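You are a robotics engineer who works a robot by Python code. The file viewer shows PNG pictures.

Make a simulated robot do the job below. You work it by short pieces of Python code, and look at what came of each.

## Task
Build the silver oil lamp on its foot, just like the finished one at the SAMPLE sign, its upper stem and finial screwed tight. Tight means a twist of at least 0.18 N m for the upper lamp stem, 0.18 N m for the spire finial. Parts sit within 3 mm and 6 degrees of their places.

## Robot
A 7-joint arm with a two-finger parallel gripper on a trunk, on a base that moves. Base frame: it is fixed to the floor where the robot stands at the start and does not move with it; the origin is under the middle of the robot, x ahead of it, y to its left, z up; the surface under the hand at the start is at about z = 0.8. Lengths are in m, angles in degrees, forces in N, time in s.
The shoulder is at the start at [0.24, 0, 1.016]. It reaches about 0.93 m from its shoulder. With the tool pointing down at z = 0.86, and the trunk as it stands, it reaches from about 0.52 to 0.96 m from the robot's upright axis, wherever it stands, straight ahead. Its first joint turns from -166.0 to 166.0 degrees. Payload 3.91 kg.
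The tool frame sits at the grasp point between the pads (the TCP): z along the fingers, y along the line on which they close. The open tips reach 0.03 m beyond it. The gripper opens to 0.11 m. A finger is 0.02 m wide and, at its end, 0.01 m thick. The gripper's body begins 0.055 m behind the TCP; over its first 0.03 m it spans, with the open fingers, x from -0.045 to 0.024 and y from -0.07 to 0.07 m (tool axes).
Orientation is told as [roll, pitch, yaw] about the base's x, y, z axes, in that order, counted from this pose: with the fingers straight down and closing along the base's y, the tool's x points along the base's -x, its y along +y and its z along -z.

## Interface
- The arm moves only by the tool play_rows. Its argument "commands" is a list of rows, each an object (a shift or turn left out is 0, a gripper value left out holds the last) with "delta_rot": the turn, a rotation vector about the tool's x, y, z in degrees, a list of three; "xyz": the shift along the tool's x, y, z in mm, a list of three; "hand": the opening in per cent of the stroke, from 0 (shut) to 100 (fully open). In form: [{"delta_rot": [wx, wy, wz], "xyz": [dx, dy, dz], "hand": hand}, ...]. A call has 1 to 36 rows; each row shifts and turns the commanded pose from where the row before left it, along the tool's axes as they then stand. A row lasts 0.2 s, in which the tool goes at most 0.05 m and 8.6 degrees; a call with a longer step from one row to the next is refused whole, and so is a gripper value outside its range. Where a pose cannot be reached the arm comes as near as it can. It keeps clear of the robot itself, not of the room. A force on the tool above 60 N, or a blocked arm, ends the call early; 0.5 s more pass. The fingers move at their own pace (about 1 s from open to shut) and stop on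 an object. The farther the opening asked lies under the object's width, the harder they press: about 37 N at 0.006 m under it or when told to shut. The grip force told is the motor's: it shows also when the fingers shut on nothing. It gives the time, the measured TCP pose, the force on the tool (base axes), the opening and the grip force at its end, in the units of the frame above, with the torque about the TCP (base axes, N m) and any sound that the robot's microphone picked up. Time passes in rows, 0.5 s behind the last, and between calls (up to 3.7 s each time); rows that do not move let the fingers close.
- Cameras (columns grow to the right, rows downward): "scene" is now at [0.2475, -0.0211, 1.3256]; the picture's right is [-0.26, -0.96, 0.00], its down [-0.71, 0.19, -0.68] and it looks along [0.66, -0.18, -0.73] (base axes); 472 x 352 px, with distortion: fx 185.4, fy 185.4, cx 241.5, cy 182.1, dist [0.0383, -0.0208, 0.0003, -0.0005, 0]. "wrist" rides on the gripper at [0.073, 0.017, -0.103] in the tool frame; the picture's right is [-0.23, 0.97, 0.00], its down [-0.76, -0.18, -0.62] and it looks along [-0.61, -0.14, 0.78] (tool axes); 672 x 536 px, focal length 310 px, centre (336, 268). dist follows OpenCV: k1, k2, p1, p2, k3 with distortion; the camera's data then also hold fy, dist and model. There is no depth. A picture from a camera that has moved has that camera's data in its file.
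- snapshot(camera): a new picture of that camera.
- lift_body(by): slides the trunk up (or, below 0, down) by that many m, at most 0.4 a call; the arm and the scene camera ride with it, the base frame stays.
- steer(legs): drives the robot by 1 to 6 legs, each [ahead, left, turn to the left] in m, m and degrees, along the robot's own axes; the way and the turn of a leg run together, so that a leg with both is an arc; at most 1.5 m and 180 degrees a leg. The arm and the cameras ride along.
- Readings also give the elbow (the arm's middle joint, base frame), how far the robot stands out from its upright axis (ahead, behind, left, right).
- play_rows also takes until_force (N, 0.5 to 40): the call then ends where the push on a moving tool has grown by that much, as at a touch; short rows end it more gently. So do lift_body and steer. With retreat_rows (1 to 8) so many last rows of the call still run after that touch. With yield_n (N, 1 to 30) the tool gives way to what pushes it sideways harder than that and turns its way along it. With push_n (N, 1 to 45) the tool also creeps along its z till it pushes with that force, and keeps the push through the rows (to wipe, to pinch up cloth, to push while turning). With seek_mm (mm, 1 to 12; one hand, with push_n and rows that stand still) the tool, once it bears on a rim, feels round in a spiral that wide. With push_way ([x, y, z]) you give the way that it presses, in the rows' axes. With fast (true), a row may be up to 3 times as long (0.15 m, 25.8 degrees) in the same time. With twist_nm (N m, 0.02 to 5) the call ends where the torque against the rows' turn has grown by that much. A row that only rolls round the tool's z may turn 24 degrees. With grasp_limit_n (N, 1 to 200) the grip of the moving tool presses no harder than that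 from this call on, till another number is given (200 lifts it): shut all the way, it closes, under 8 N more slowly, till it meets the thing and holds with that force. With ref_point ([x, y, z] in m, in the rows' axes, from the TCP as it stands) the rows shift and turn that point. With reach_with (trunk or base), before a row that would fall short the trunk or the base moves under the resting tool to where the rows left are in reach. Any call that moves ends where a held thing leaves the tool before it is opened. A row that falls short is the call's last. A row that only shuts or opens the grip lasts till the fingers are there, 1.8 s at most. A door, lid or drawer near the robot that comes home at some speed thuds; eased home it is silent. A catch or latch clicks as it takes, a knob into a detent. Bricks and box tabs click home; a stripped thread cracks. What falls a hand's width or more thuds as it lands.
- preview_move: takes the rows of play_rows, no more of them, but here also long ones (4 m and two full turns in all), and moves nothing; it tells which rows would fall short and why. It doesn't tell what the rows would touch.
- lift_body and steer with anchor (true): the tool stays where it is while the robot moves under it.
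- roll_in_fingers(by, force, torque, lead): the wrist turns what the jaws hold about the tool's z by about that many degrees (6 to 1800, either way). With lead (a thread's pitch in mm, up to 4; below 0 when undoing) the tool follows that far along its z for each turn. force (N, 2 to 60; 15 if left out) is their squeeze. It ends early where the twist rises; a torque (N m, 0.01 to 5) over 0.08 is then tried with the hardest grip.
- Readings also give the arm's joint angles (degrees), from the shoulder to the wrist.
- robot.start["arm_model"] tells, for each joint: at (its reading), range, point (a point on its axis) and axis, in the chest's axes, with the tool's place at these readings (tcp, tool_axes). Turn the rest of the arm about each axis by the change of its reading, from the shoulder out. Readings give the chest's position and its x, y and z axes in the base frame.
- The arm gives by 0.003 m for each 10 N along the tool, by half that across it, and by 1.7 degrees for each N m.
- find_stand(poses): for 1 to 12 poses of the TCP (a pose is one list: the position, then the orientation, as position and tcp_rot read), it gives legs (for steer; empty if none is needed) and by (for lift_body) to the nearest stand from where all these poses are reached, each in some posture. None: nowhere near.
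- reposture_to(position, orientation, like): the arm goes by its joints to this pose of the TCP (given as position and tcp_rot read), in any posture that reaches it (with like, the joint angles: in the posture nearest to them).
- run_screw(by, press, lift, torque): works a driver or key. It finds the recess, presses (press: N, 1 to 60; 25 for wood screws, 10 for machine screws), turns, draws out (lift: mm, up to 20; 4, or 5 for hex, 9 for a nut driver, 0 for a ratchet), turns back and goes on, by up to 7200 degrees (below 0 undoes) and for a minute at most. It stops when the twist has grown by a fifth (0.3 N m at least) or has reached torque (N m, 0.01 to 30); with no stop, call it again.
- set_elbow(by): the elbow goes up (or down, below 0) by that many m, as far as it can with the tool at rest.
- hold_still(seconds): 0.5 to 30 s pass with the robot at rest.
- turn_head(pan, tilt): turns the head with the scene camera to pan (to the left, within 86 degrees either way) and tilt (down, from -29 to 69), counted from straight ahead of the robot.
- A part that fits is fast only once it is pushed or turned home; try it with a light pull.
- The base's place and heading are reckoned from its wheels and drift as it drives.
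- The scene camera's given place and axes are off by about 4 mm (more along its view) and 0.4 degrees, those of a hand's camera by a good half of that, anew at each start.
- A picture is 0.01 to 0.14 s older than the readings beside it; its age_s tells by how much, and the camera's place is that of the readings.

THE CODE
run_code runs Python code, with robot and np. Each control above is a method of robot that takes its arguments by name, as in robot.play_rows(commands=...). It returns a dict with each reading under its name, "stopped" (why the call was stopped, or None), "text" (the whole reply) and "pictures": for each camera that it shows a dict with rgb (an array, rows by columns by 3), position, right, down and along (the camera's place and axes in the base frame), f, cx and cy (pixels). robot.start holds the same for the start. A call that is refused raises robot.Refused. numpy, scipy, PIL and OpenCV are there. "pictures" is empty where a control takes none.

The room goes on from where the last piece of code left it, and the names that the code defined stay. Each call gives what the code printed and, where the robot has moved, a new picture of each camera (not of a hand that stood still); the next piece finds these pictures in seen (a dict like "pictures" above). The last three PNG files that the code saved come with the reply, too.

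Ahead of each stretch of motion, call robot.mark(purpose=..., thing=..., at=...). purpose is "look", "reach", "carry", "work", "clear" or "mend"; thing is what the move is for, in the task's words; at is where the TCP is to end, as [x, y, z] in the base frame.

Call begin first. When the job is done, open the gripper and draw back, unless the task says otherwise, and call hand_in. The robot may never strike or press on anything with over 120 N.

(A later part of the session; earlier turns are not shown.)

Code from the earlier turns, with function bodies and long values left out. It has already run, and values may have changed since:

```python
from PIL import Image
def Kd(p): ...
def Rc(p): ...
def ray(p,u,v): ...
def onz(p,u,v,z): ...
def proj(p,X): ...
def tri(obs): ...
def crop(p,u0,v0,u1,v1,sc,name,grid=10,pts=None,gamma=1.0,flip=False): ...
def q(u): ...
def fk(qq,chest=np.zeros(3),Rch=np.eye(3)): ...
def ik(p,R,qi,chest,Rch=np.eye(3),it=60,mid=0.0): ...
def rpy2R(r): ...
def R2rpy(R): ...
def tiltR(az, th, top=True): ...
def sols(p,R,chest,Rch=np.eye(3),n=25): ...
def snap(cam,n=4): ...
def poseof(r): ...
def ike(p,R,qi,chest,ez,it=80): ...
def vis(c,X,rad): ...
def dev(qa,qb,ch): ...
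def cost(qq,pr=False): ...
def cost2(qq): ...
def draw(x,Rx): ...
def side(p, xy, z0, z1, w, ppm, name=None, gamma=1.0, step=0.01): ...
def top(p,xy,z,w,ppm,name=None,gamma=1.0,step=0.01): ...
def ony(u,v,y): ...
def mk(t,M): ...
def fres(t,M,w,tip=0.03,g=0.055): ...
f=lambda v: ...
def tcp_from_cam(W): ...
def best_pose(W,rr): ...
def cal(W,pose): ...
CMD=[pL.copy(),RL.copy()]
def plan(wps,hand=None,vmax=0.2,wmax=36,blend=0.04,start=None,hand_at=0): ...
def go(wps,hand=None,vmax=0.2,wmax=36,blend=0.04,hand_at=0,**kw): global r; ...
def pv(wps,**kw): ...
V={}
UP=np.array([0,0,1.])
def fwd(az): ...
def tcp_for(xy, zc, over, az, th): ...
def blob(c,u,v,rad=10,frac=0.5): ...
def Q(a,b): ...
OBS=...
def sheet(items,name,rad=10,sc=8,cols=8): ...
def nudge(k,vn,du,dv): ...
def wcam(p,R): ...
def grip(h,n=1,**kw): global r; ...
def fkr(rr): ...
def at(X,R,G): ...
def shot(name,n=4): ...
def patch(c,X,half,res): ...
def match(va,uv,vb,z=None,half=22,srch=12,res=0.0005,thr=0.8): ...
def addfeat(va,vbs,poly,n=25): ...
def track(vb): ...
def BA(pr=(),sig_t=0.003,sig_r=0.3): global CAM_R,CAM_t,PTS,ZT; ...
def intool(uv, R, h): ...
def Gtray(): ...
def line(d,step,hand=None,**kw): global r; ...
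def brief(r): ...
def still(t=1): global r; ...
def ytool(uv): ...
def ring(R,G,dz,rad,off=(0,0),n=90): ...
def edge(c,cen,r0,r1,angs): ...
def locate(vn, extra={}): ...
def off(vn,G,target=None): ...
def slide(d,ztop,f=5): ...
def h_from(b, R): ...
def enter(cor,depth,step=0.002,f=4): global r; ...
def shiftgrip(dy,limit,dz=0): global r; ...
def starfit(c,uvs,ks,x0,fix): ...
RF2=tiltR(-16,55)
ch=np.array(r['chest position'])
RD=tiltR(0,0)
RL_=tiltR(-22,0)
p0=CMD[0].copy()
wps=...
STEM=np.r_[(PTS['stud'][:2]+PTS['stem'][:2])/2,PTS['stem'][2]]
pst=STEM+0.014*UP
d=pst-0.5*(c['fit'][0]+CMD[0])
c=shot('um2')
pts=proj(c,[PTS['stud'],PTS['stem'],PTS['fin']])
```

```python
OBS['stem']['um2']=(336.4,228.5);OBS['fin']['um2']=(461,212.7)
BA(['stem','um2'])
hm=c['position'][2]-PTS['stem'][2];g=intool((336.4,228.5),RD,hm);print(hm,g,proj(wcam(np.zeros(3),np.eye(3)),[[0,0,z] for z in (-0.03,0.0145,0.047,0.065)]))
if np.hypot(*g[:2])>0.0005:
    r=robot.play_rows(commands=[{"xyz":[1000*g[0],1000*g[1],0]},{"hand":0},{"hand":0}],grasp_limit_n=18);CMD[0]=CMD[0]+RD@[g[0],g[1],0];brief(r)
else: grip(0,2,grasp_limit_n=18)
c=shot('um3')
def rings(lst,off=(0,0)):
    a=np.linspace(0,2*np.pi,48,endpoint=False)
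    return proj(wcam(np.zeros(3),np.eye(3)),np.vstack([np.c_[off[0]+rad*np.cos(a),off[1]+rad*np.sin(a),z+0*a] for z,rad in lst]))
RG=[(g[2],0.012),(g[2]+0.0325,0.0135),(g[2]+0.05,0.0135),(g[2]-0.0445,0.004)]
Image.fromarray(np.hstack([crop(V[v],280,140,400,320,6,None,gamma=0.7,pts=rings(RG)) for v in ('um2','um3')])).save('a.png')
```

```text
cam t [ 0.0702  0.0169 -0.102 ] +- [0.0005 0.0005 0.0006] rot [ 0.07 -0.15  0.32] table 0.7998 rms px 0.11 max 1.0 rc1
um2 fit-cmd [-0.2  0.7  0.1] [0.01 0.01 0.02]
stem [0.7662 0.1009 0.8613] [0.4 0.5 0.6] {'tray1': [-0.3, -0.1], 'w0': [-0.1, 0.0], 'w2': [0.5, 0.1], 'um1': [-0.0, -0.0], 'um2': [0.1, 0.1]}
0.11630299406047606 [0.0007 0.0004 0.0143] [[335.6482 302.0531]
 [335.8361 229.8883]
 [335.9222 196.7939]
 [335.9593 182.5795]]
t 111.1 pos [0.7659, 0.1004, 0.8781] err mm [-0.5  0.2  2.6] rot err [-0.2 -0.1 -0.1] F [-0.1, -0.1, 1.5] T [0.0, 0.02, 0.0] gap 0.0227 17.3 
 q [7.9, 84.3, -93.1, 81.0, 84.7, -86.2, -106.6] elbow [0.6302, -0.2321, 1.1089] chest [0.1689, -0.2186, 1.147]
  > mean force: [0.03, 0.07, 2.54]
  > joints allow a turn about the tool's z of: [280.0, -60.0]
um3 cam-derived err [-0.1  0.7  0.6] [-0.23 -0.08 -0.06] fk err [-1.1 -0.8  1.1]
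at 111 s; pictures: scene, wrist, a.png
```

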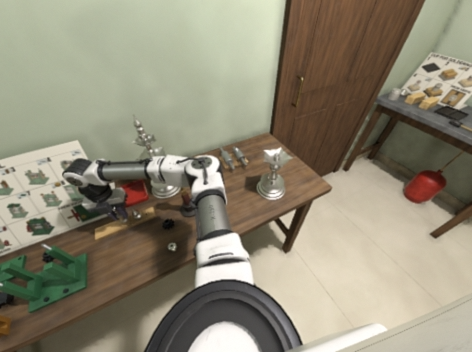

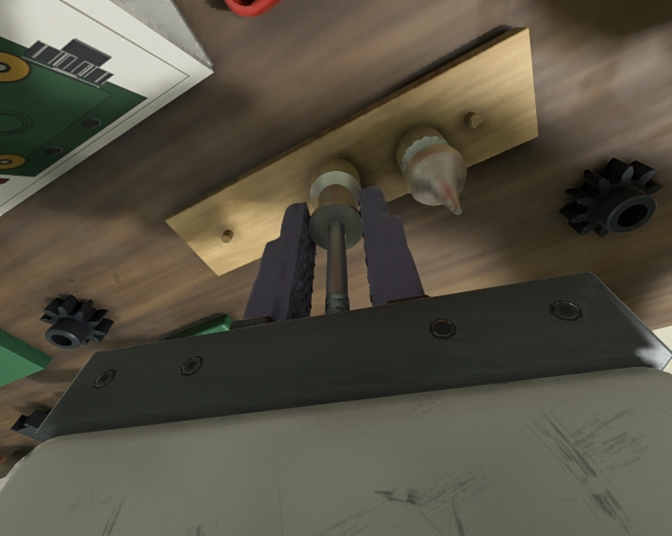

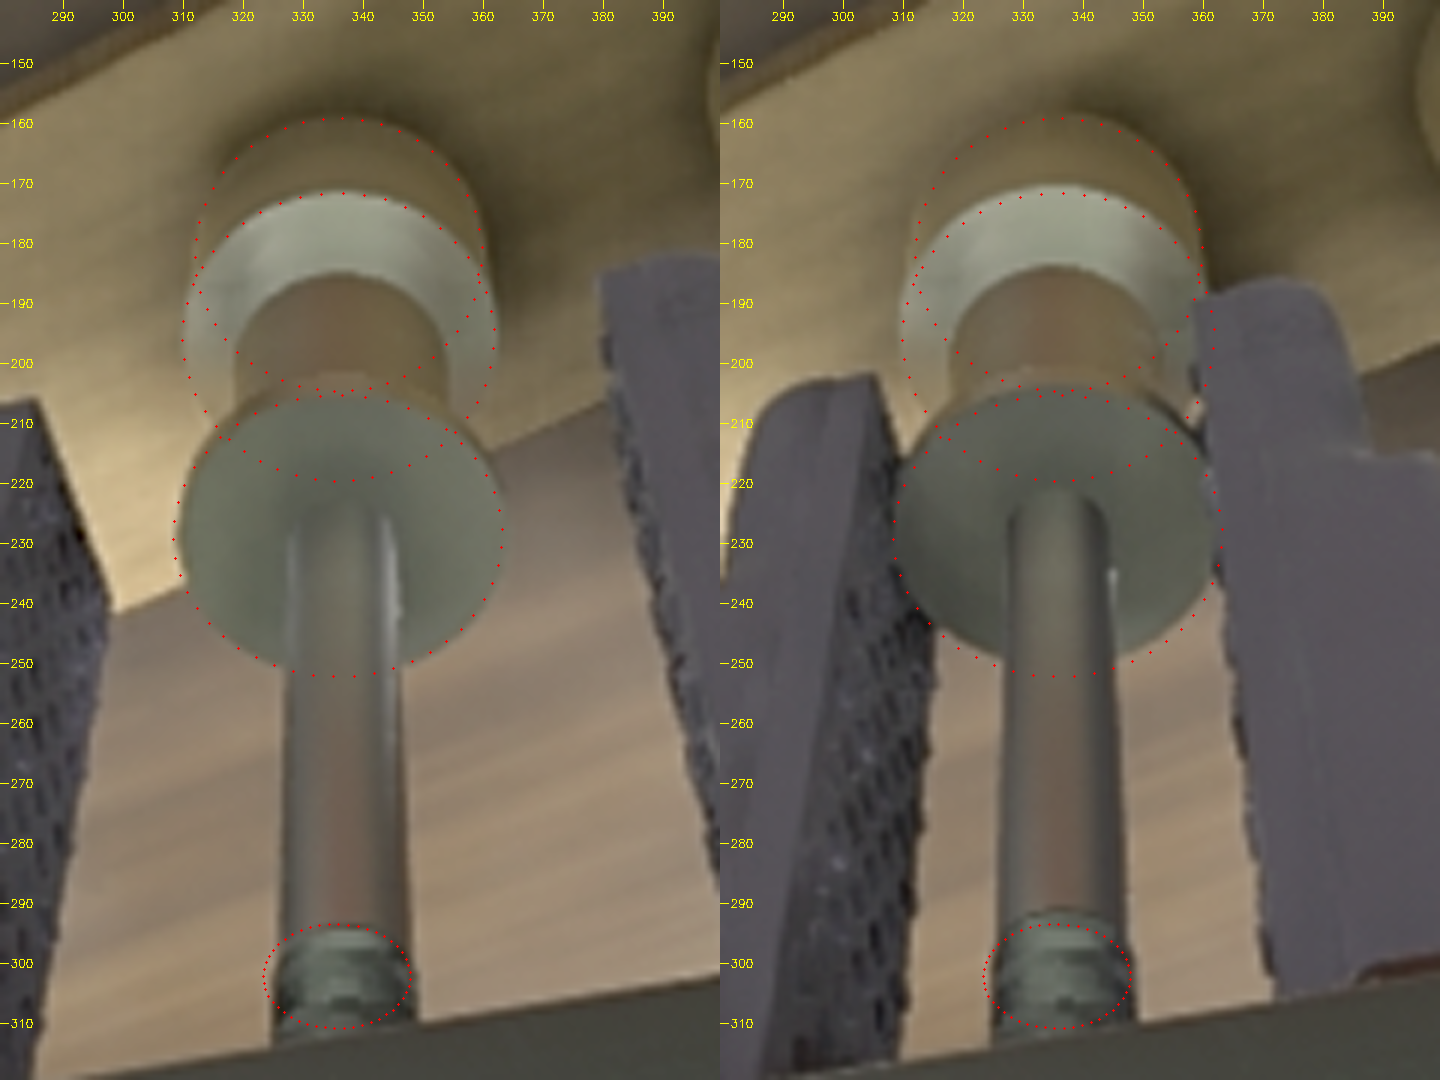

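```python
ROD=PTS['rod'].copy();Gm=np.array([0,0,0.0655])
pe=at(ROD+0.045*UP,RL_,Gm);p0=CMD[0].copy()
robot.mark(purpose="carry",thing="upper lamp stem onto the rod's thread",at=at(ROD,RL_,Gm).tolist())
go([(p0+[0,0,0.025],RD)],vmax=0.05,blend=0.005)
if not r['stopped'] and np.linalg.norm(r['wrist_force'])<5:
    go([(p0+[-0.005,0,0.11],RD),((0.705,-0.02,1.12),RD),((0.71,-0.3,1.14),tiltR(-12,0)),(pe+0.015*UP,RL_),(pe,RL_)],vmax=0.2,blend=0.03)
    c=shot('um4');pts=proj(c,[ROD]);print(pts)
    crop(c,270,110,400,320,6,'a.png',gamma=0.7,pts=np.vstack([rings(RG),pts]))
```

```text
t 112.3 pos [0.7651, 0.1016, 0.9016] err mm [-1.3  1.4  1.1] rot err [-0.2  0.  -0.1] F [0.1, 0.4, -0.3] T [0.01, 0.0, 0.01] gap 0.0227 17.3 
 q [8.1, 85.7, -91.2, 81.7, 85.9, -88.3, -106.3] elbow [0.6295, -0.2331, 1.1191] chest [0.1691, -0.2186, 1.147]
  > joints allow a turn about the tool's z of: [280.0, -60.0]
t 117.1 pos [0.7811, -0.5122, 1.1218] err mm [-0.8  1.   0.3] rot err [-0.19  0.07  0.1 ] F [-0.3, -0.1, -1.1] T [0.0, 0.0, 0.0] gap 0.0227 17.1 
 q [68.2, 104.9, -81.4, 74.0, 102.2, -102.3, -150.1] elbow [0.4287, -0.5262, 1.2462] chest [0.169, -0.2186, 1.1467]
  > joints allow a turn about the tool's z of: [330.0, -20.0]
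um4 cam-derived err [-0.7  0.5  0.8] [-0.17  0.23  0.12] fk err [-1.3  0.5  0.8]
[[336.159  153.9658]]
at 117 s; pictures: scene, wrist, a.png
```

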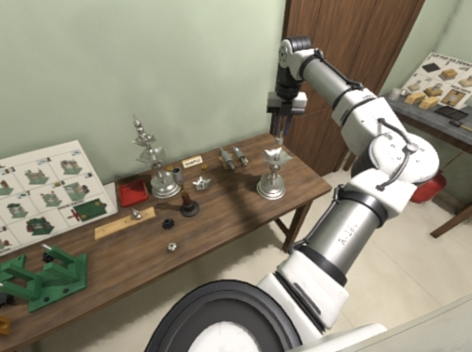

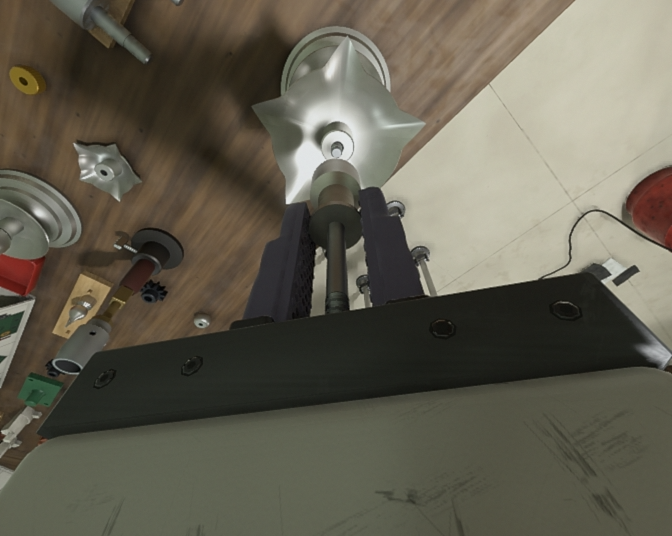

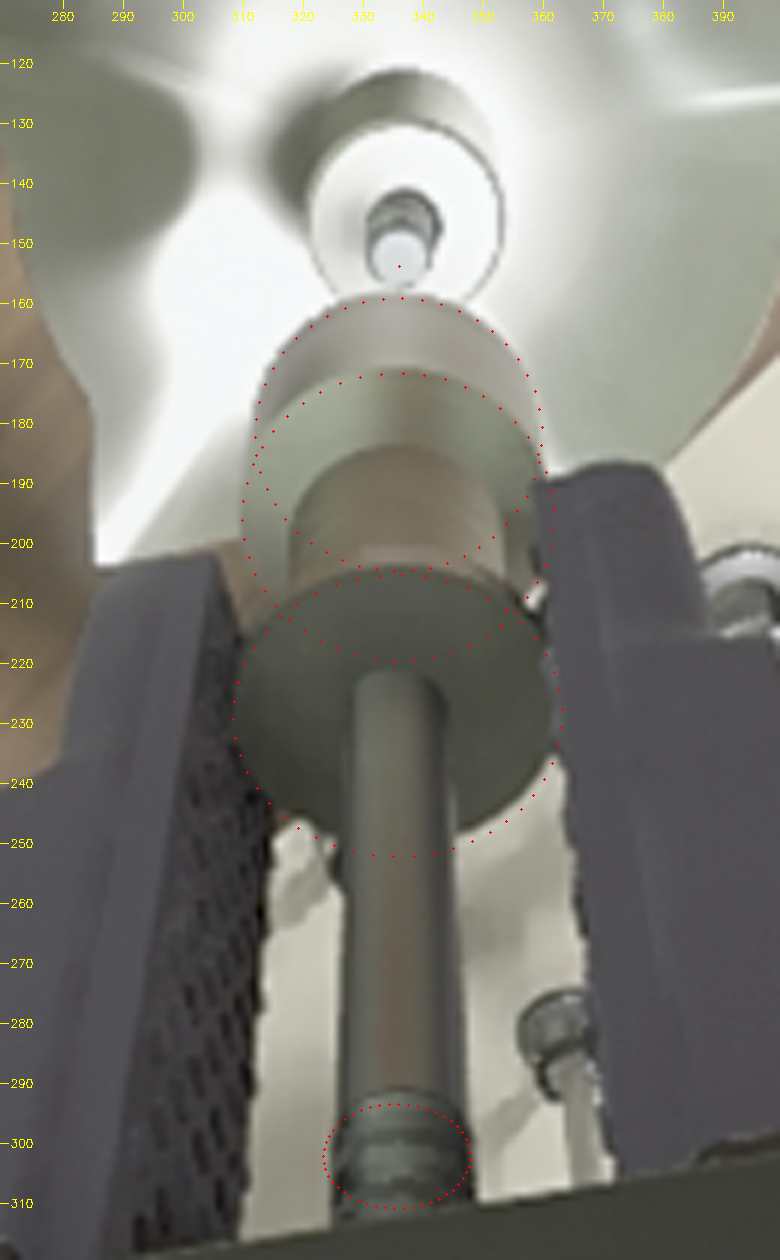

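```python
OBS['rod']['um4']=(336.0,152.5)
for k,rad in (('sstar',5),('n1',5),('bead',3)):
    uv=proj(c,PTS[k])[0]
    try: OBS[k]['um4']=blob(c,*uv,rad)[:2];print(k,uv,OBS[k]['um4'])
    except Exception as e: print(k,'no',uv)
addfeat('um4',['st1','st2','sp1','sp2','ball1','ball2','rodF'],[[(160,5),(200,5),(170,80),(230,200),(250,290),(215,300),(190,220),(150,150),(60,120),(60,70),(160,75)],[(410,5),(540,5),(435,105),(405,80)]],14)
BA(['rod','um4','sstar','bead','n1'])
p,R=c['fit'];d=p+R@Gm-PTS['rod'];print('offset',d*1000,'in tool',R.T@(PTS['rod']-p))
```

```text
sstar [104.8153 173.3149] (103.45, 172.39)
n1 [24.8901 82.3784] (23.06, 80.91)
bead [201.9699 324.5685] (200.24, 324.07)
added 3
cam t [ 0.0701  0.0171 -0.1017] +- [0.0004 0.0005 0.0005] rot [ 0.06 -0.17  0.31] table 0.7995 rms px 0.11 max 0.9 rc1
um4 fit-cmd [-0.9  0.7  0.5] [-0.09  0.07  0.12]
bead [ 0.6133 -0.0709  0.8216] [0.6 0.5 1. ] {'w0': [0.2, 0.2], 'w1': [0.0, 0.0], 'um4': [0.4, 0.0]}
rod [ 0.782  -0.5135  1.0106] [0.5 0.5 0.5] {'rodA': [-0.2, -0.0], 'w0': [-0.2, 0.0], 'rodB': [0.1, -0.1], 'rodE': [-0.0, 0.0], 'vase8': [0.0, -0.0], 'st7': [0.1, 0.0], 'um4': [-0.2, 0.0]}
sstar [ 0.8887 -0.2092  0.8217] [0.6 0.7 0.7] {'rodA': [-0.0, -0.0], 'rodB': [-0.0, 0.1], 'vase8': [-0.1, 0.1], 'ball2': [0.0, -0.1], 'sp1': [0.1, -0.0], 'st1': [-0.1, -0.1], 'st7': [-0.0, 0.1], 'um4': [0.0, 0.0]}
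n1 [ 0.9999 -0.2341  0.8179] [0.8 0.7 0.8] {'rodA': [-0.1, 0.0], 'rodB': [0.0, 0.0], 'ball1': [0.1, -0.0], 'ball2': [-0.0, -0.0], 'um4': [-0.0, 0.0]}
offset [-0.9926  0.9591 45.8738] in tool [0.0013 0.0004 0.1114]
at 117 s; pictures: none, as the robot has not moved
```

```python
TIPS={'tipa':(346.5,36.5),'tipb':(425.5,123),'tipc':(251.5,106)}
go([(CMD[0]+[0.0007,-0.0007,-0.0415],RL_)],vmax=0.06,blend=0.008)
def relocate(vn,ref,keys):
    # follow known points from a nearby view by patch matching on their own level
    for k in keys:
        if ref in OBS[k]:
            uv=match(ref,OBS[k][ref],vn,z=PTS[k][2],half=18,thr=0.7)
            if uv: OBS[k][vn]=uv
    track(vn);return locate(vn)
for k,uv in TIPS.items(): OBS[k]={'um4':uv};PTS[k]=onz(V['um4'],*uv,0.9918)
c=shot('um5');p,R=relocate('um5','um4',['sstar','n1','bead']+list(TIPS))
print([k for k in OBS if 'um5' in OBS[k]]);d=p+R@Gm-PTS['rod'];print('offset',d*1000)
hub=onz(V['um4'],337.3,146.2,0.9997);a=np.linspace(0,2*np.pi,40)
Image.fromarray(np.hstack([crop(V[v],280,110,400,260,6,None,pts=proj(V[v],hub+0.0115*np.c_[np.cos(a),np.sin(a),0*a])) for v in ('um4','um5')])).save('a.png')
```

```text
t 118.5 pos [0.7819, -0.5136, 1.0792] err mm [-0.7  0.3 -0.8] rot err [-0.15  0.17  0.1 ] F [0.1, 0.9, -0.9] T [-0.01, 0.01, -0.01] gap 0.0227 17.4 
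 q [69.2, 101.8, -83.7, 76.9, 100.1, -98.9, -149.1] elbow [0.4259, -0.5358, 1.2244] chest [0.1691, -0.2186, 1.1468]
  > joints allow a turn about the tool's z of: [330.0, -20.0]
um5 cam-derived err [-0.3  0.5 -0.9] [-0.22  0.14  0.16] fk err [-1.3 -0.4 -0.3]
tracked 5
um5 n 7 rms 0.05 fit-cmd [-0.9 -0.1 -0.5] [-0.1   0.13  0.09]
['t_6', 'sstar', 't_24', 't_31', 't_32', 't_33', 'tipc']
offset [-0.3825 -0.5786  3.3629]
at 118 s; pictures: scene, wrist, a.png
```

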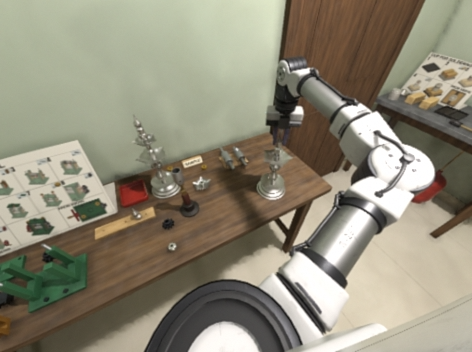

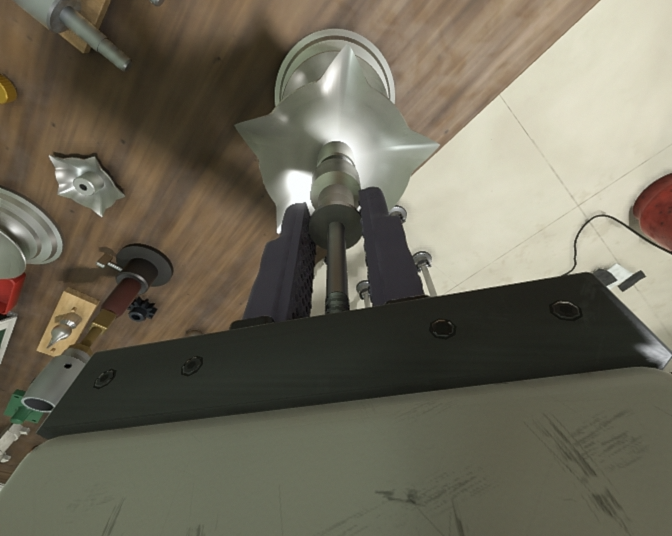

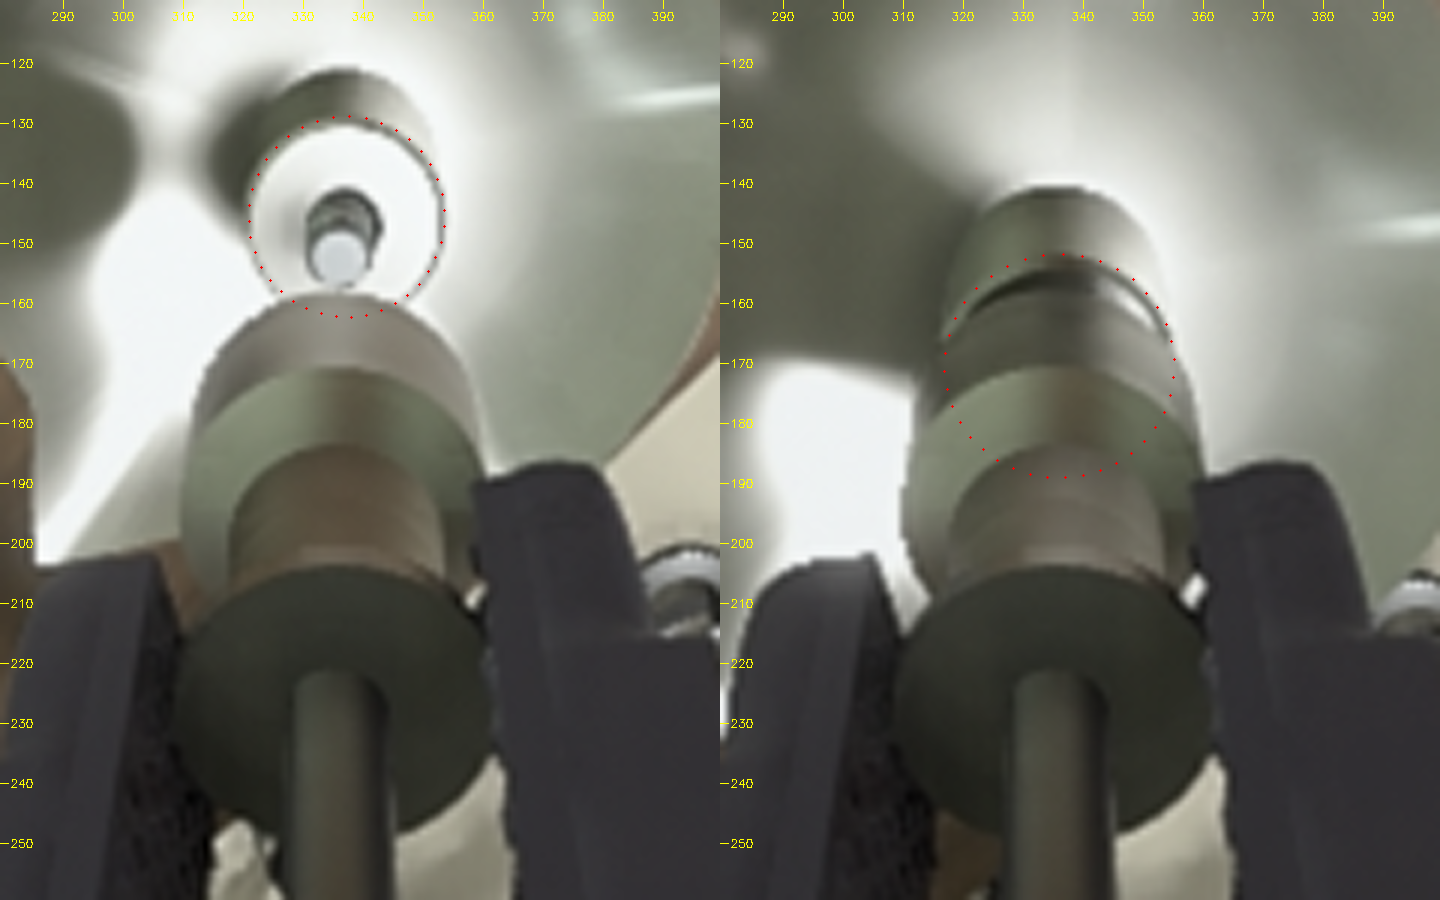

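```python
enter([0.0003,0.0005],0.012,step=0.001,f=3.5)
c=shot('um6');p,R=relocate('um6','um5',['sstar']+list(TIPS));d=p+R@Gm-PTS['rod'];print('offset',d*1000)
Image.fromarray(np.hstack([crop(V[v],280,130,400,320,6,None,pts=rings(RG),gamma=.7) for v in ('um5','um6')])).save('a.png')
print(robot.preview_move(commands=[{"delta_rot":[0,0,20]}]*16)['text'])
```

```text
went mm 10.950533020646969
t 121.4 pos [0.7812, -0.5132, 1.069] err mm [-1.7  0.2  0. ] rot err [-0.15  0.17  0.1 ] F [-4.3, 1.4, -0.2] T [0.02, 0.02, -0.04] gap 0.0227 17.7 
 q [69.3, 100.8, -84.0, 77.5, 99.3, -98.4, -148.8] elbow [0.4259, -0.5333, 1.2188] chest [0.1688, -0.2185, 1.1469]
  > joints allow a turn about the tool's z of: [330.0, -20.0]
  > stopped in row 12: the force on the tool changed by as much as was asked; the commanded pose now lies on the row's line, as far along as the tool got
um6 cam-derived err [-1.   1.1  1.4] [-0.27  0.3   0.13] fk err [-1.6 -0.3  0.6]
tracked 5
um6 n 7 rms 0.04 fit-cmd [-1.5  0.2  0.4] [-0.11  0.21  0.1 ]
offset [-0.7557  0.2489 -6.7206]
every row is in reach
at 121 s; pictures: scene, wrist, a.png
```

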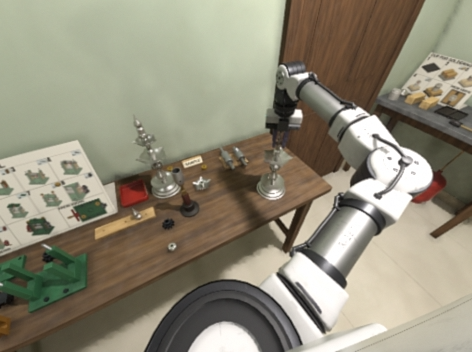

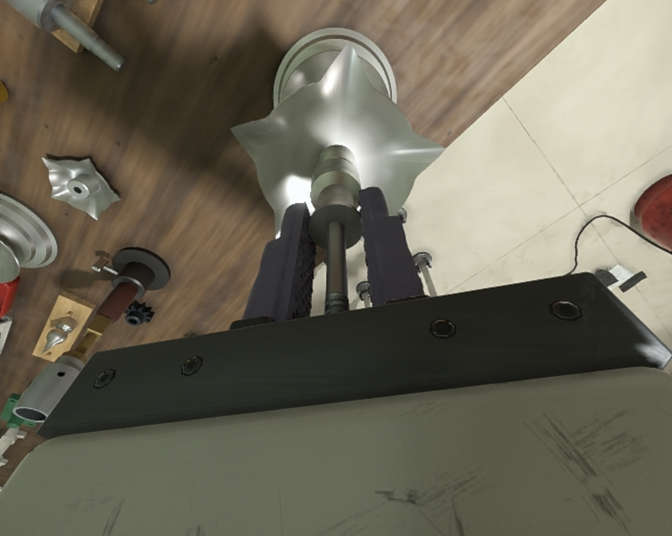

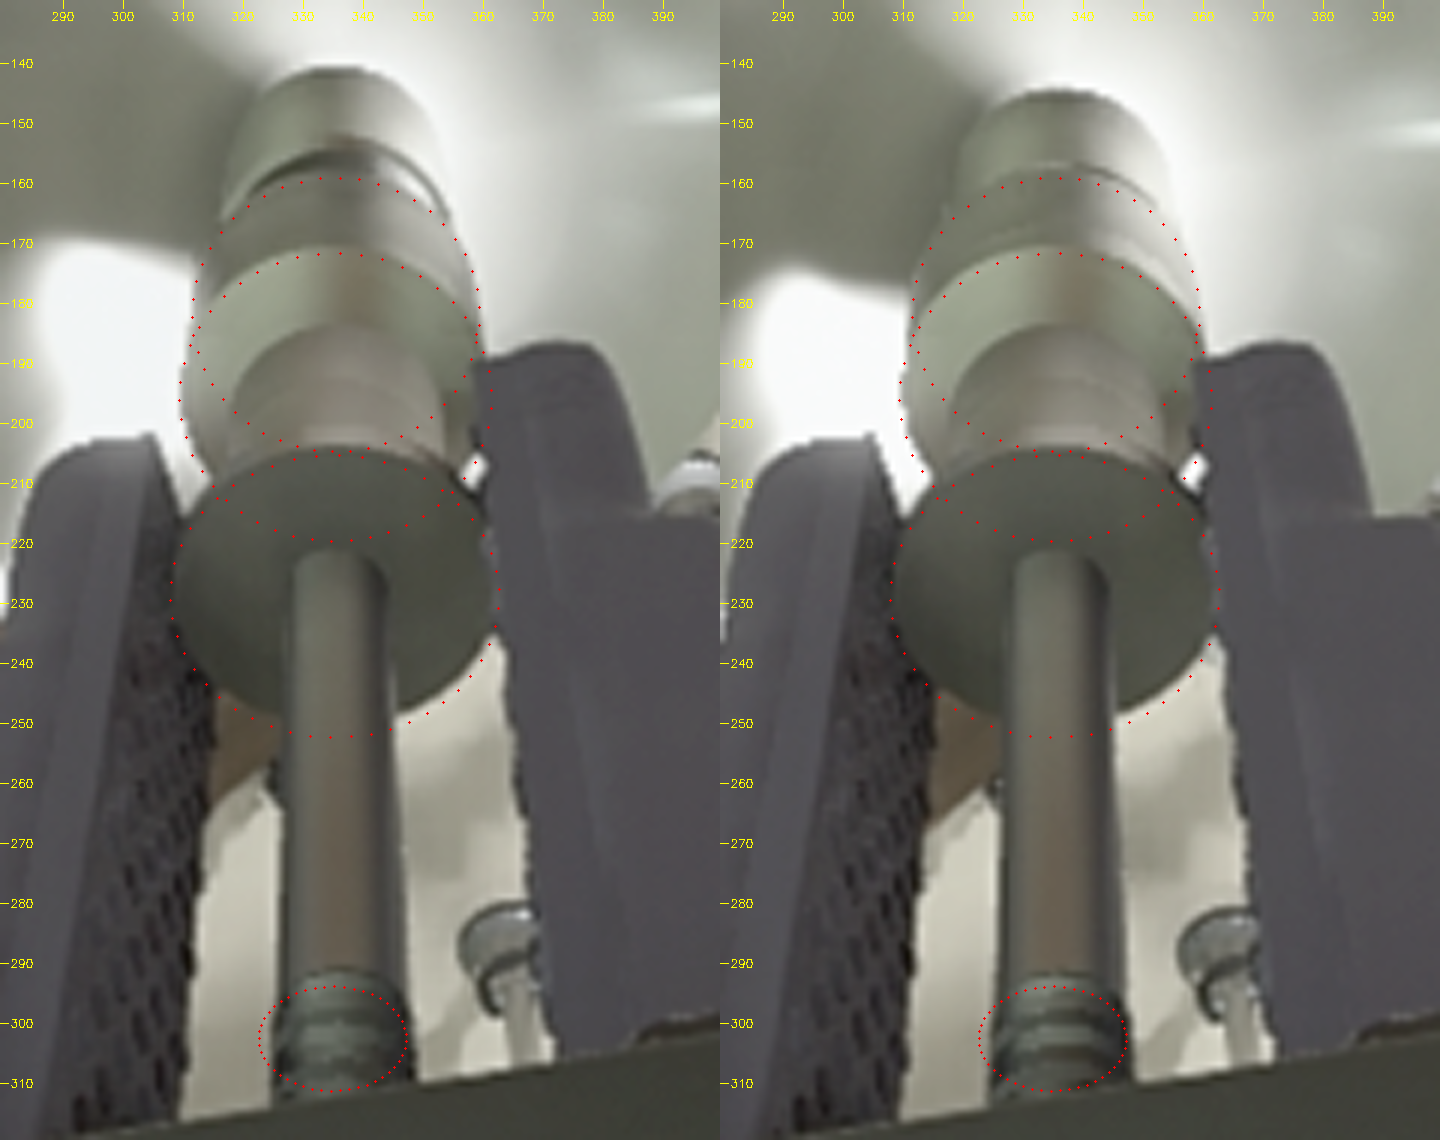

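```python
robot.mark(purpose="work",thing="screw the upper lamp stem tight",at=(CMD[0]-0.004*UP).tolist())
def sync():
    p,R=poseof(r);CMD[0]=p.copy();CMD[1]=tiltR(np.degrees(np.arctan2(R[1,0],R[0,0])),0)
rows=[{"xyz":[-0.6,0,0]}]+[{"delta_rot":[0,0,15]}]*8
r=robot.play_rows(commands=rows,push_n=4,twist_nm=0.15);print(r['text']);sync()
c=shot('um7')
crop(c,280,130,400,320,6,'a.png',pts=rings(RG),gamma=.7)
```

```text
time_s: 123.6
position: [0.7834, -0.5116, 1.0691]
tcp_rot: [0.2, 0.1, 38.0]
wrist_force: [2.4, -0.8, 2.6]
ft_torque: [0.01, 0.03, 0.06]
finger_gap: 0.0227
grip_force: 16.6
joint angles: [69.1, 99.6, -82.6, 77.3, 98.0, -99.3, -28.5]
elbow: [0.429, -0.5345, 1.2115]
joints allow a turn about the tool's z of: [210.0, -140.0]
trunk travel left (down, up): [-0.662, 0.02]
robot x, y, heading: [0.0331, -0.2159, -0.2]
stands out: [0.808, 0.34, 0.34, 0.383]
chest position: [0.1689, -0.2186, 1.1468]
chest axes: [[1.0, -0.0019, 0.0001], [0.0019, 1.0, 0.0], [-0.0001, 0.0, 1.0]]
head pan, tilt: [-15.2, 47.2]
um7 cam-derived err [-0.  -0.7 -0.4] [ 0.14  0.17 -0.13] fk err [-0.9 -2.2 -0.1]
at 124 s; pictures: scene, wrist, a.png
```

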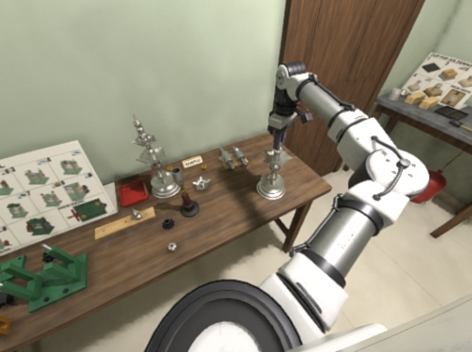

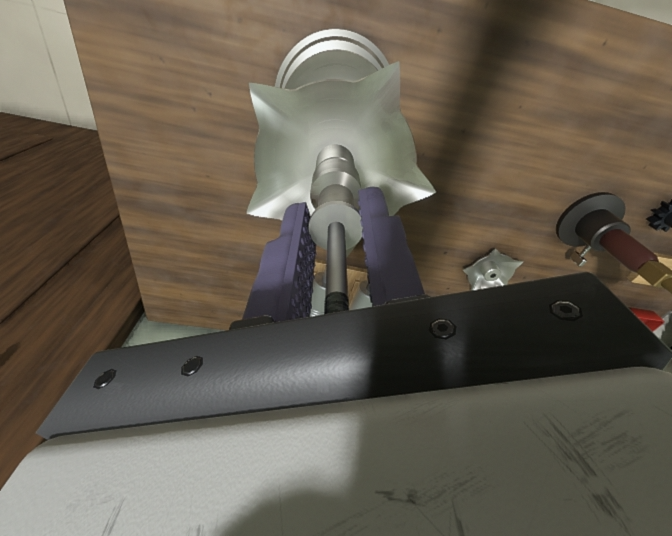

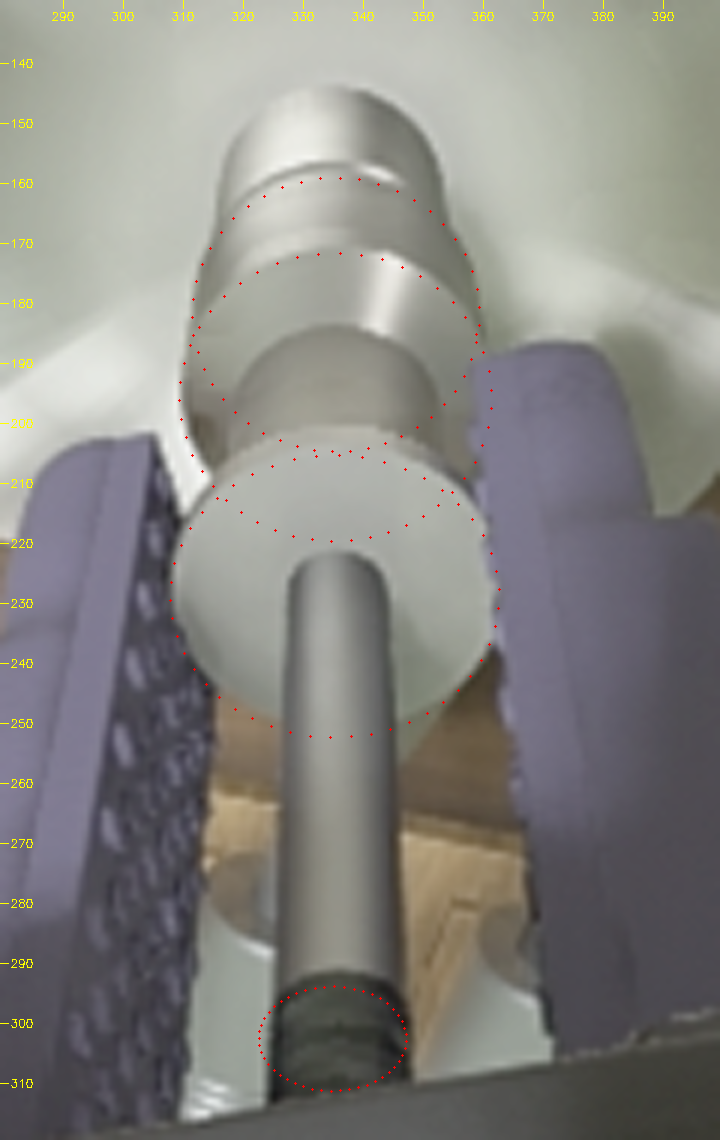

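```python
r=robot.roll_in_fingers(by=1440,force=15,torque=0.27,lead=1.25);print(r['text']);sync()
c=shot('um8')
crop(c,200,20,480,320,4,'a.png',grid=20,gamma=.8)
```

```text
time_s: 182.1
position: [0.7816, -0.5128, 1.0636]
tcp_rot: [0.6, -0.7, -15.4]
wrist_force: [0.0, -0.1, 0.1]
mean force: [-0.2, 0.23, -0.17]
ft_torque: [-0.02, 0.02, -0.03]
finger_gap: 0.0368
grip_force: 0.1
joint angles: [64.3, 82.1, -60.5, 78.4, 75.3, -115.9, 23.8]
elbow: [0.4499, -0.5266, 1.1123]
trunk travel left (down, up): [-0.662, 0.02]
robot x, y, heading: [0.0331, -0.2159, -0.2]
stands out: [0.8, 0.34, 0.34, 0.383]
chest position: [0.169, -0.2186, 1.1468]
chest axes: [[1.0, -0.0018, 0.0], [0.0018, 1.0, 0.0], [0.0, 0.0, 1.0]]
head pan, tilt: [-15.2, 47.2]
fingers rolled: 1308.0
strokes: 10
stopped: the twist at the wrist rose to the torque asked for
um8 cam-derived err [0.6 0.8 0.6] [ 0.64 -0.83  0.02] fk err [ 0.  -1.3 -0.1]
at 182 s; pictures: scene, wrist, a.png
```

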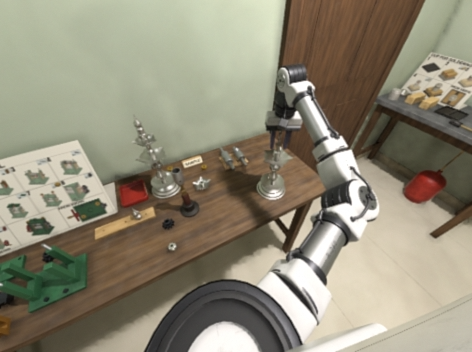

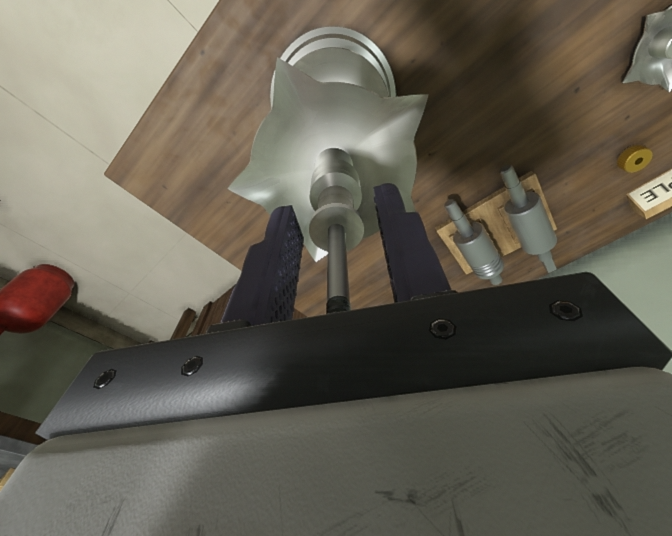

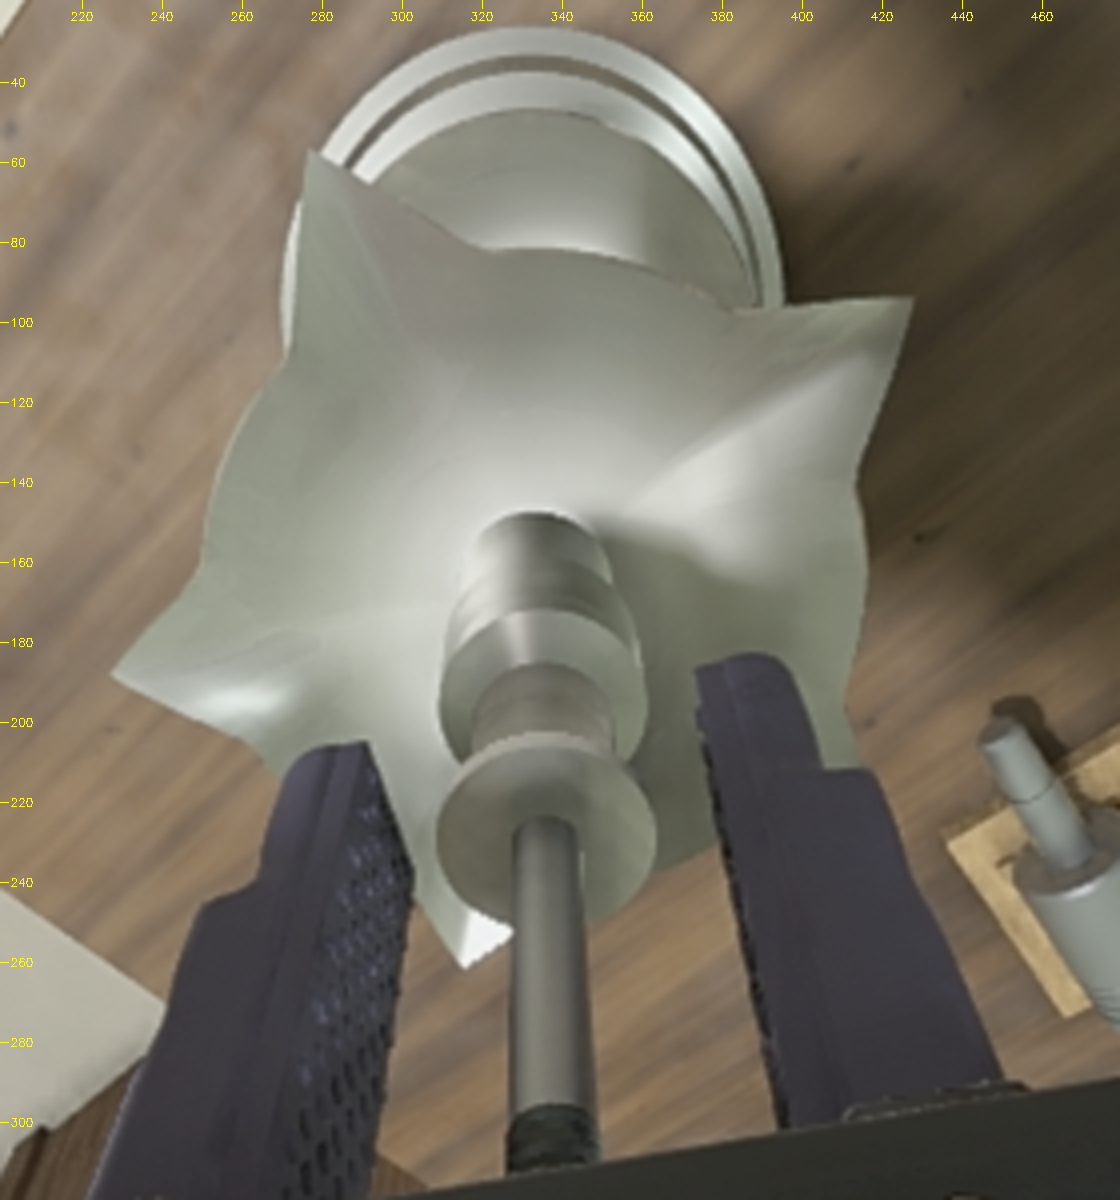

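```python
for k in TIPS: OBS.pop(k,None)
c=V['um8'];c['pose']=c['meas'];c.update(wcam(*c['pose']))
uv=proj(c,PTS['n1'])[0];OBS['n1']['um8']=blob(c,*uv,6)[:2];print(uv,OBS['n1']['um8']);track('um8');locate('um8')
x=starfit(c,[(276.5,57),(428,93.5),(315.5,261.5),(227,187.5)],[0,-1,2,1],[0.782,-0.5135,0.992,-113,0.063],[.003,.003,1,100,.001])
print(x[3]%72)
x=starfit(V['um4'],[(346.5,36.5),(425.5,123),(251.5,106)],[0,-1,1],[0.782,-0.5135,0.992,-41,0.063],[.003,.003,1,100,.001]);print(x[3]%72)
def circ(xy,z,rad,n=48): a=np.linspace(0,2*np.pi,n,endpoint=False);return np.c_[xy[0]+rad*np.cos(a),xy[1]+rad*np.sin(a),z+0*a]
print(onz(c,336,228,1.050))
crop(c,280,130,400,320,6,'a.png',pts=proj(c,np.vstack([circ(PTS['rod'],1.050,0.012),circ(PTS['rod'],1.0175,0.0135),circ(PTS['rod'],1.0945,0.004),circ(PTS['rod'],0.977,0.012)])),gamma=.8)
```

```text
[637.4869 161.0178] (638.43, 160.61)
tracked 9
um8 n 10 rms 0.1 fit-cmd [ 0.2 -0.6  0.2] [-0.01 -0.01  0.01]
[   0.7813   -0.5133    0.9931 -184.6817    0.0631] 0.73
31.31832479210229
[  0.7815  -0.5143   0.992  -40.4268   0.063 ] 0.38
31.573175752160715
[ 0.7809 -0.5123  1.05  ]
at 182 s; pictures: a.png
```

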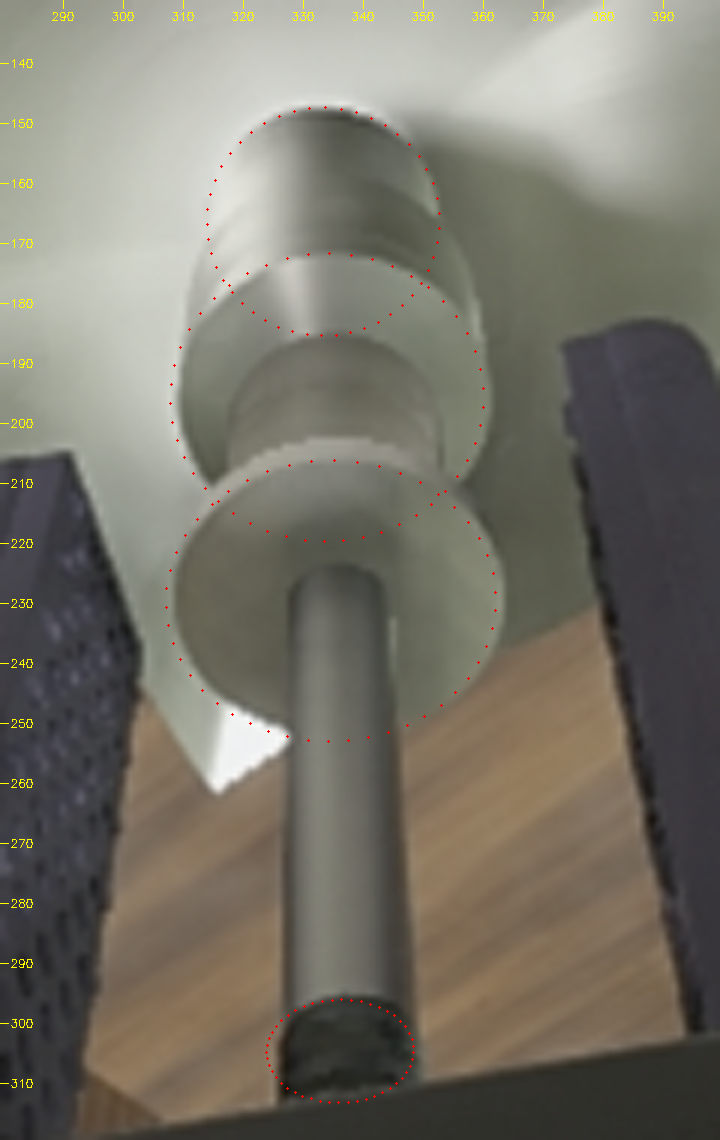

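```python
x=starfit(V['st1'],[(263,15.5),(310.5,32),(215.5,52),(229,97)],[0,-1,1,2],[0.8887,-0.209,0.816,0,0.045],[.001,.001,1,100,.002])
RS=tiltR(78,18,False);AZL=78-(x[3]+72-33);RL2=tiltR(AZL,18,False);print(AZL)
SS=PTS['sstar'].copy()
ps=np.array([SS[0],SS[1],0.8125])-0.005*fwd(78)-RS@[0.01,0,0.03];Gss=RS.T@(SS-ps);print(ps,Gss)
p0=CMD[0].copy();Rn=CMD[1].copy()
wps=[(p0+[0,0,0.095],Rn),((0.81,-0.38,1.14),tiltR(25,8,False)),((0.87,-0.26,0.99),tiltR(70,18,False)),(ps+0.045*UP,RS)]
STUD=np.array([0.7815,-0.5130,1.1058])
pv(wps+[(ps,RS),(ps+0.05*UP,RS),((0.84,-0.35,1.16),tiltR(55,18,False)),(at(STUD+0.04*UP,RL2,Gss),RL2),(at(STUD-0.03*UP,RL2,Gss),RL2)])
for p_,R_ in wps+[(ps,RS),(at(STUD+0.03*UP,RL2,Gss),RL2)]:
    qq,e,el=ike(p_,R_,r['joint angles'],ch,1.17);print(qq.round(),el.round(2),fk(qq,ch)[2][5].round(3))
```

```text
[ 0.8889 -0.2094  0.8157 -1.3656  0.045 ] 0.74
40.36555661997376
[ 0.8877 -0.2139  0.8441] [0.0024 0.     0.0228]
36 every row is in reach
[  60.   90.  -54.   70.   77. -124.   22.] [ 0.48 -0.51  1.17] [ 0.782 -0.513  1.364]
[  58.   91.  -61.   85.   88. -111.    2.] [ 0.49 -0.51  1.17] [ 0.784 -0.392  1.343]
[ 51.  93. -88.  82. 105. -78. -40.] [ 0.52 -0.48  1.17] [ 0.848 -0.32   1.185]
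[  42.   95. -107.   76.  114.  -63.  -51.] [ 0.56 -0.43  1.17] [ 0.875 -0.276  1.084]
[  39.   96. -116.   74.  120.  -56.  -55.] [ 0.57 -0.42  1.17] [ 0.875 -0.276  1.039]
[  71.   91.  -58.   77.   94. -106.  -31.] [ 0.42 -0.55  1.17] [ 0.73  -0.557  1.353]
at 182 s; pictures: scene, wrist
```

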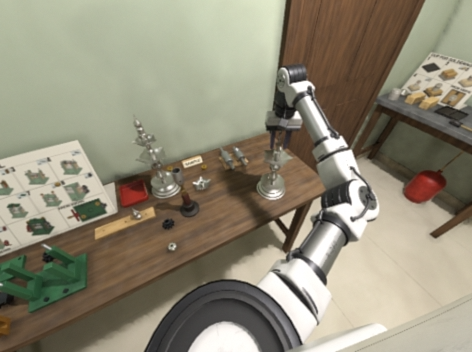

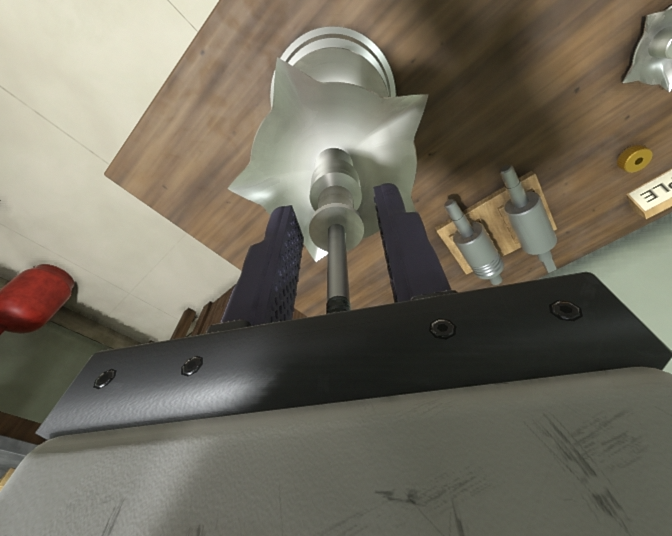

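```python
robot.mark(purpose="clear",thing="upper lamp stem",at=wps[0][0].tolist())
go(wps[:1],vmax=0.1,blend=0.015)
c=shot('um9');crop(c,280,130,400,260,7,'a.png',pts=proj(c,STUD),gamma=.8)
```

```text
t 183.9 pos [0.7802, -0.5147, 1.1588] err mm [-1.4 -1.9  0.2] rot err [ 0.39 -0.83  0.1 ] F [-0.7, 0.5, 1.1] T [-0.03, 0.03, 0.0] gap 0.0368 0.1 
 q [66.9, 103.8, -74.6, 71.0, 98.9, -107.9, 22.8] elbow [0.4371, -0.5261, 1.2449] chest [0.1701, -0.218, 1.1486]
  > joints allow a turn about the tool's z of: [150.0, -190.0]
um9 cam-derived err [-0.8 -0.8 -0.3] [ 0.63 -0.89  0.08] fk err [-0.8 -1.9  0.8]
at 184 s; pictures: scene, wrist, a.png
```

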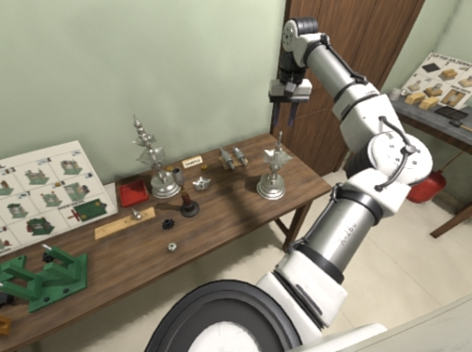

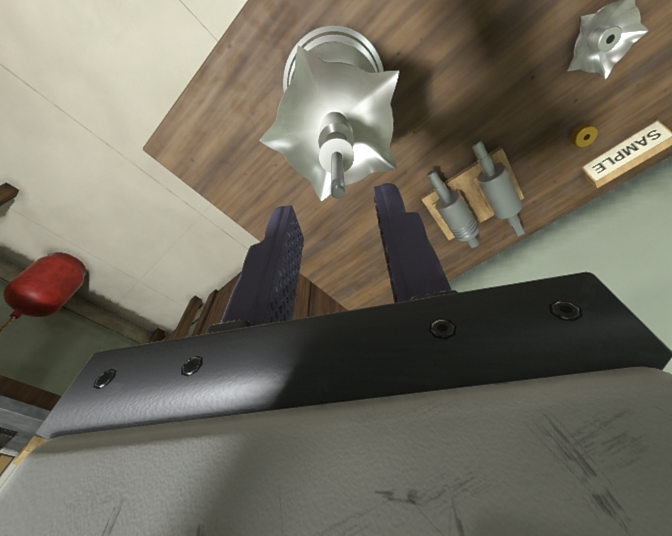

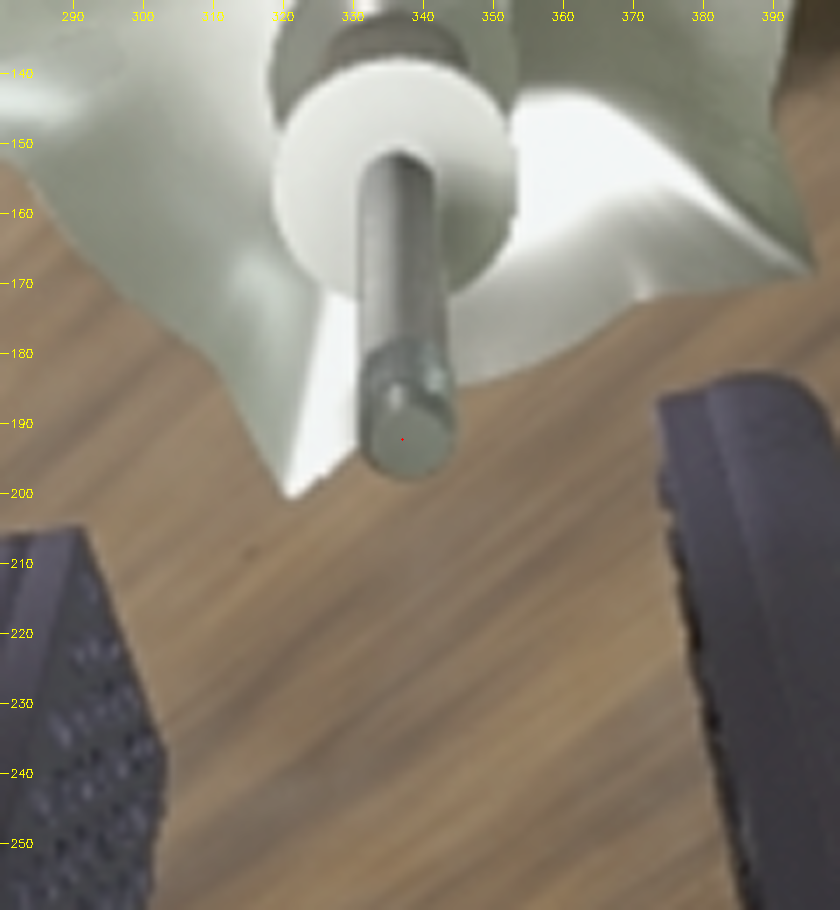

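```python
c['pose']=c['meas'];c.update(wcam(*c['pose']));CMD[0],CMD[1]=c['meas'][0].copy(),c['meas'][1].copy()
OBS['stud2']={'um9':(338,192.7)};OBS['fl2']={'um9':(336.0,155.5),'um8':(335.9,229.4)}
for k in ('n1','sstar'): uv=proj(c,PTS[k])[0];OBS[k]['um9']=blob(c,*uv,7)[:2]
track('um9')
robot.mark(purpose="reach",thing="small star-shaped oil dish",at=ps.tolist())
go(wps[1:],hand=28,vmax=0.2,blend=0.03)
c=shot('ss1');uv=proj(c,PTS['sstar'])[0];print(uv);crop(c,240,90,440,290,5,'a.png',pts=[uv])
```

```text
tracked 14
t 187.7 pos [0.8891, -0.2119, 0.8892] err mm [1.4 2.  0.1] rot err [-0.06  0.21 -0.04] F [0.8, -0.5, 0.8] T [0.01, -0.02, -0.02] gap 0.0307 0.0 
 q [42.9, 77.5, -83.4, 75.4, 89.4, -81.0, -47.3] elbow [0.5521, -0.4315, 1.0739] chest [0.1691, -0.2169, 1.1476]
  > joints allow a turn about the tool's z of: [220.0, -120.0]
ss1 cam-derived err [ 1.1  0.6 -0.7] [-0.15  0.31 -0.03] fk err [0.7 1.4 0.5]
[329.057  152.5319]
at 188 s; pictures: scene, wrist, a.png
```

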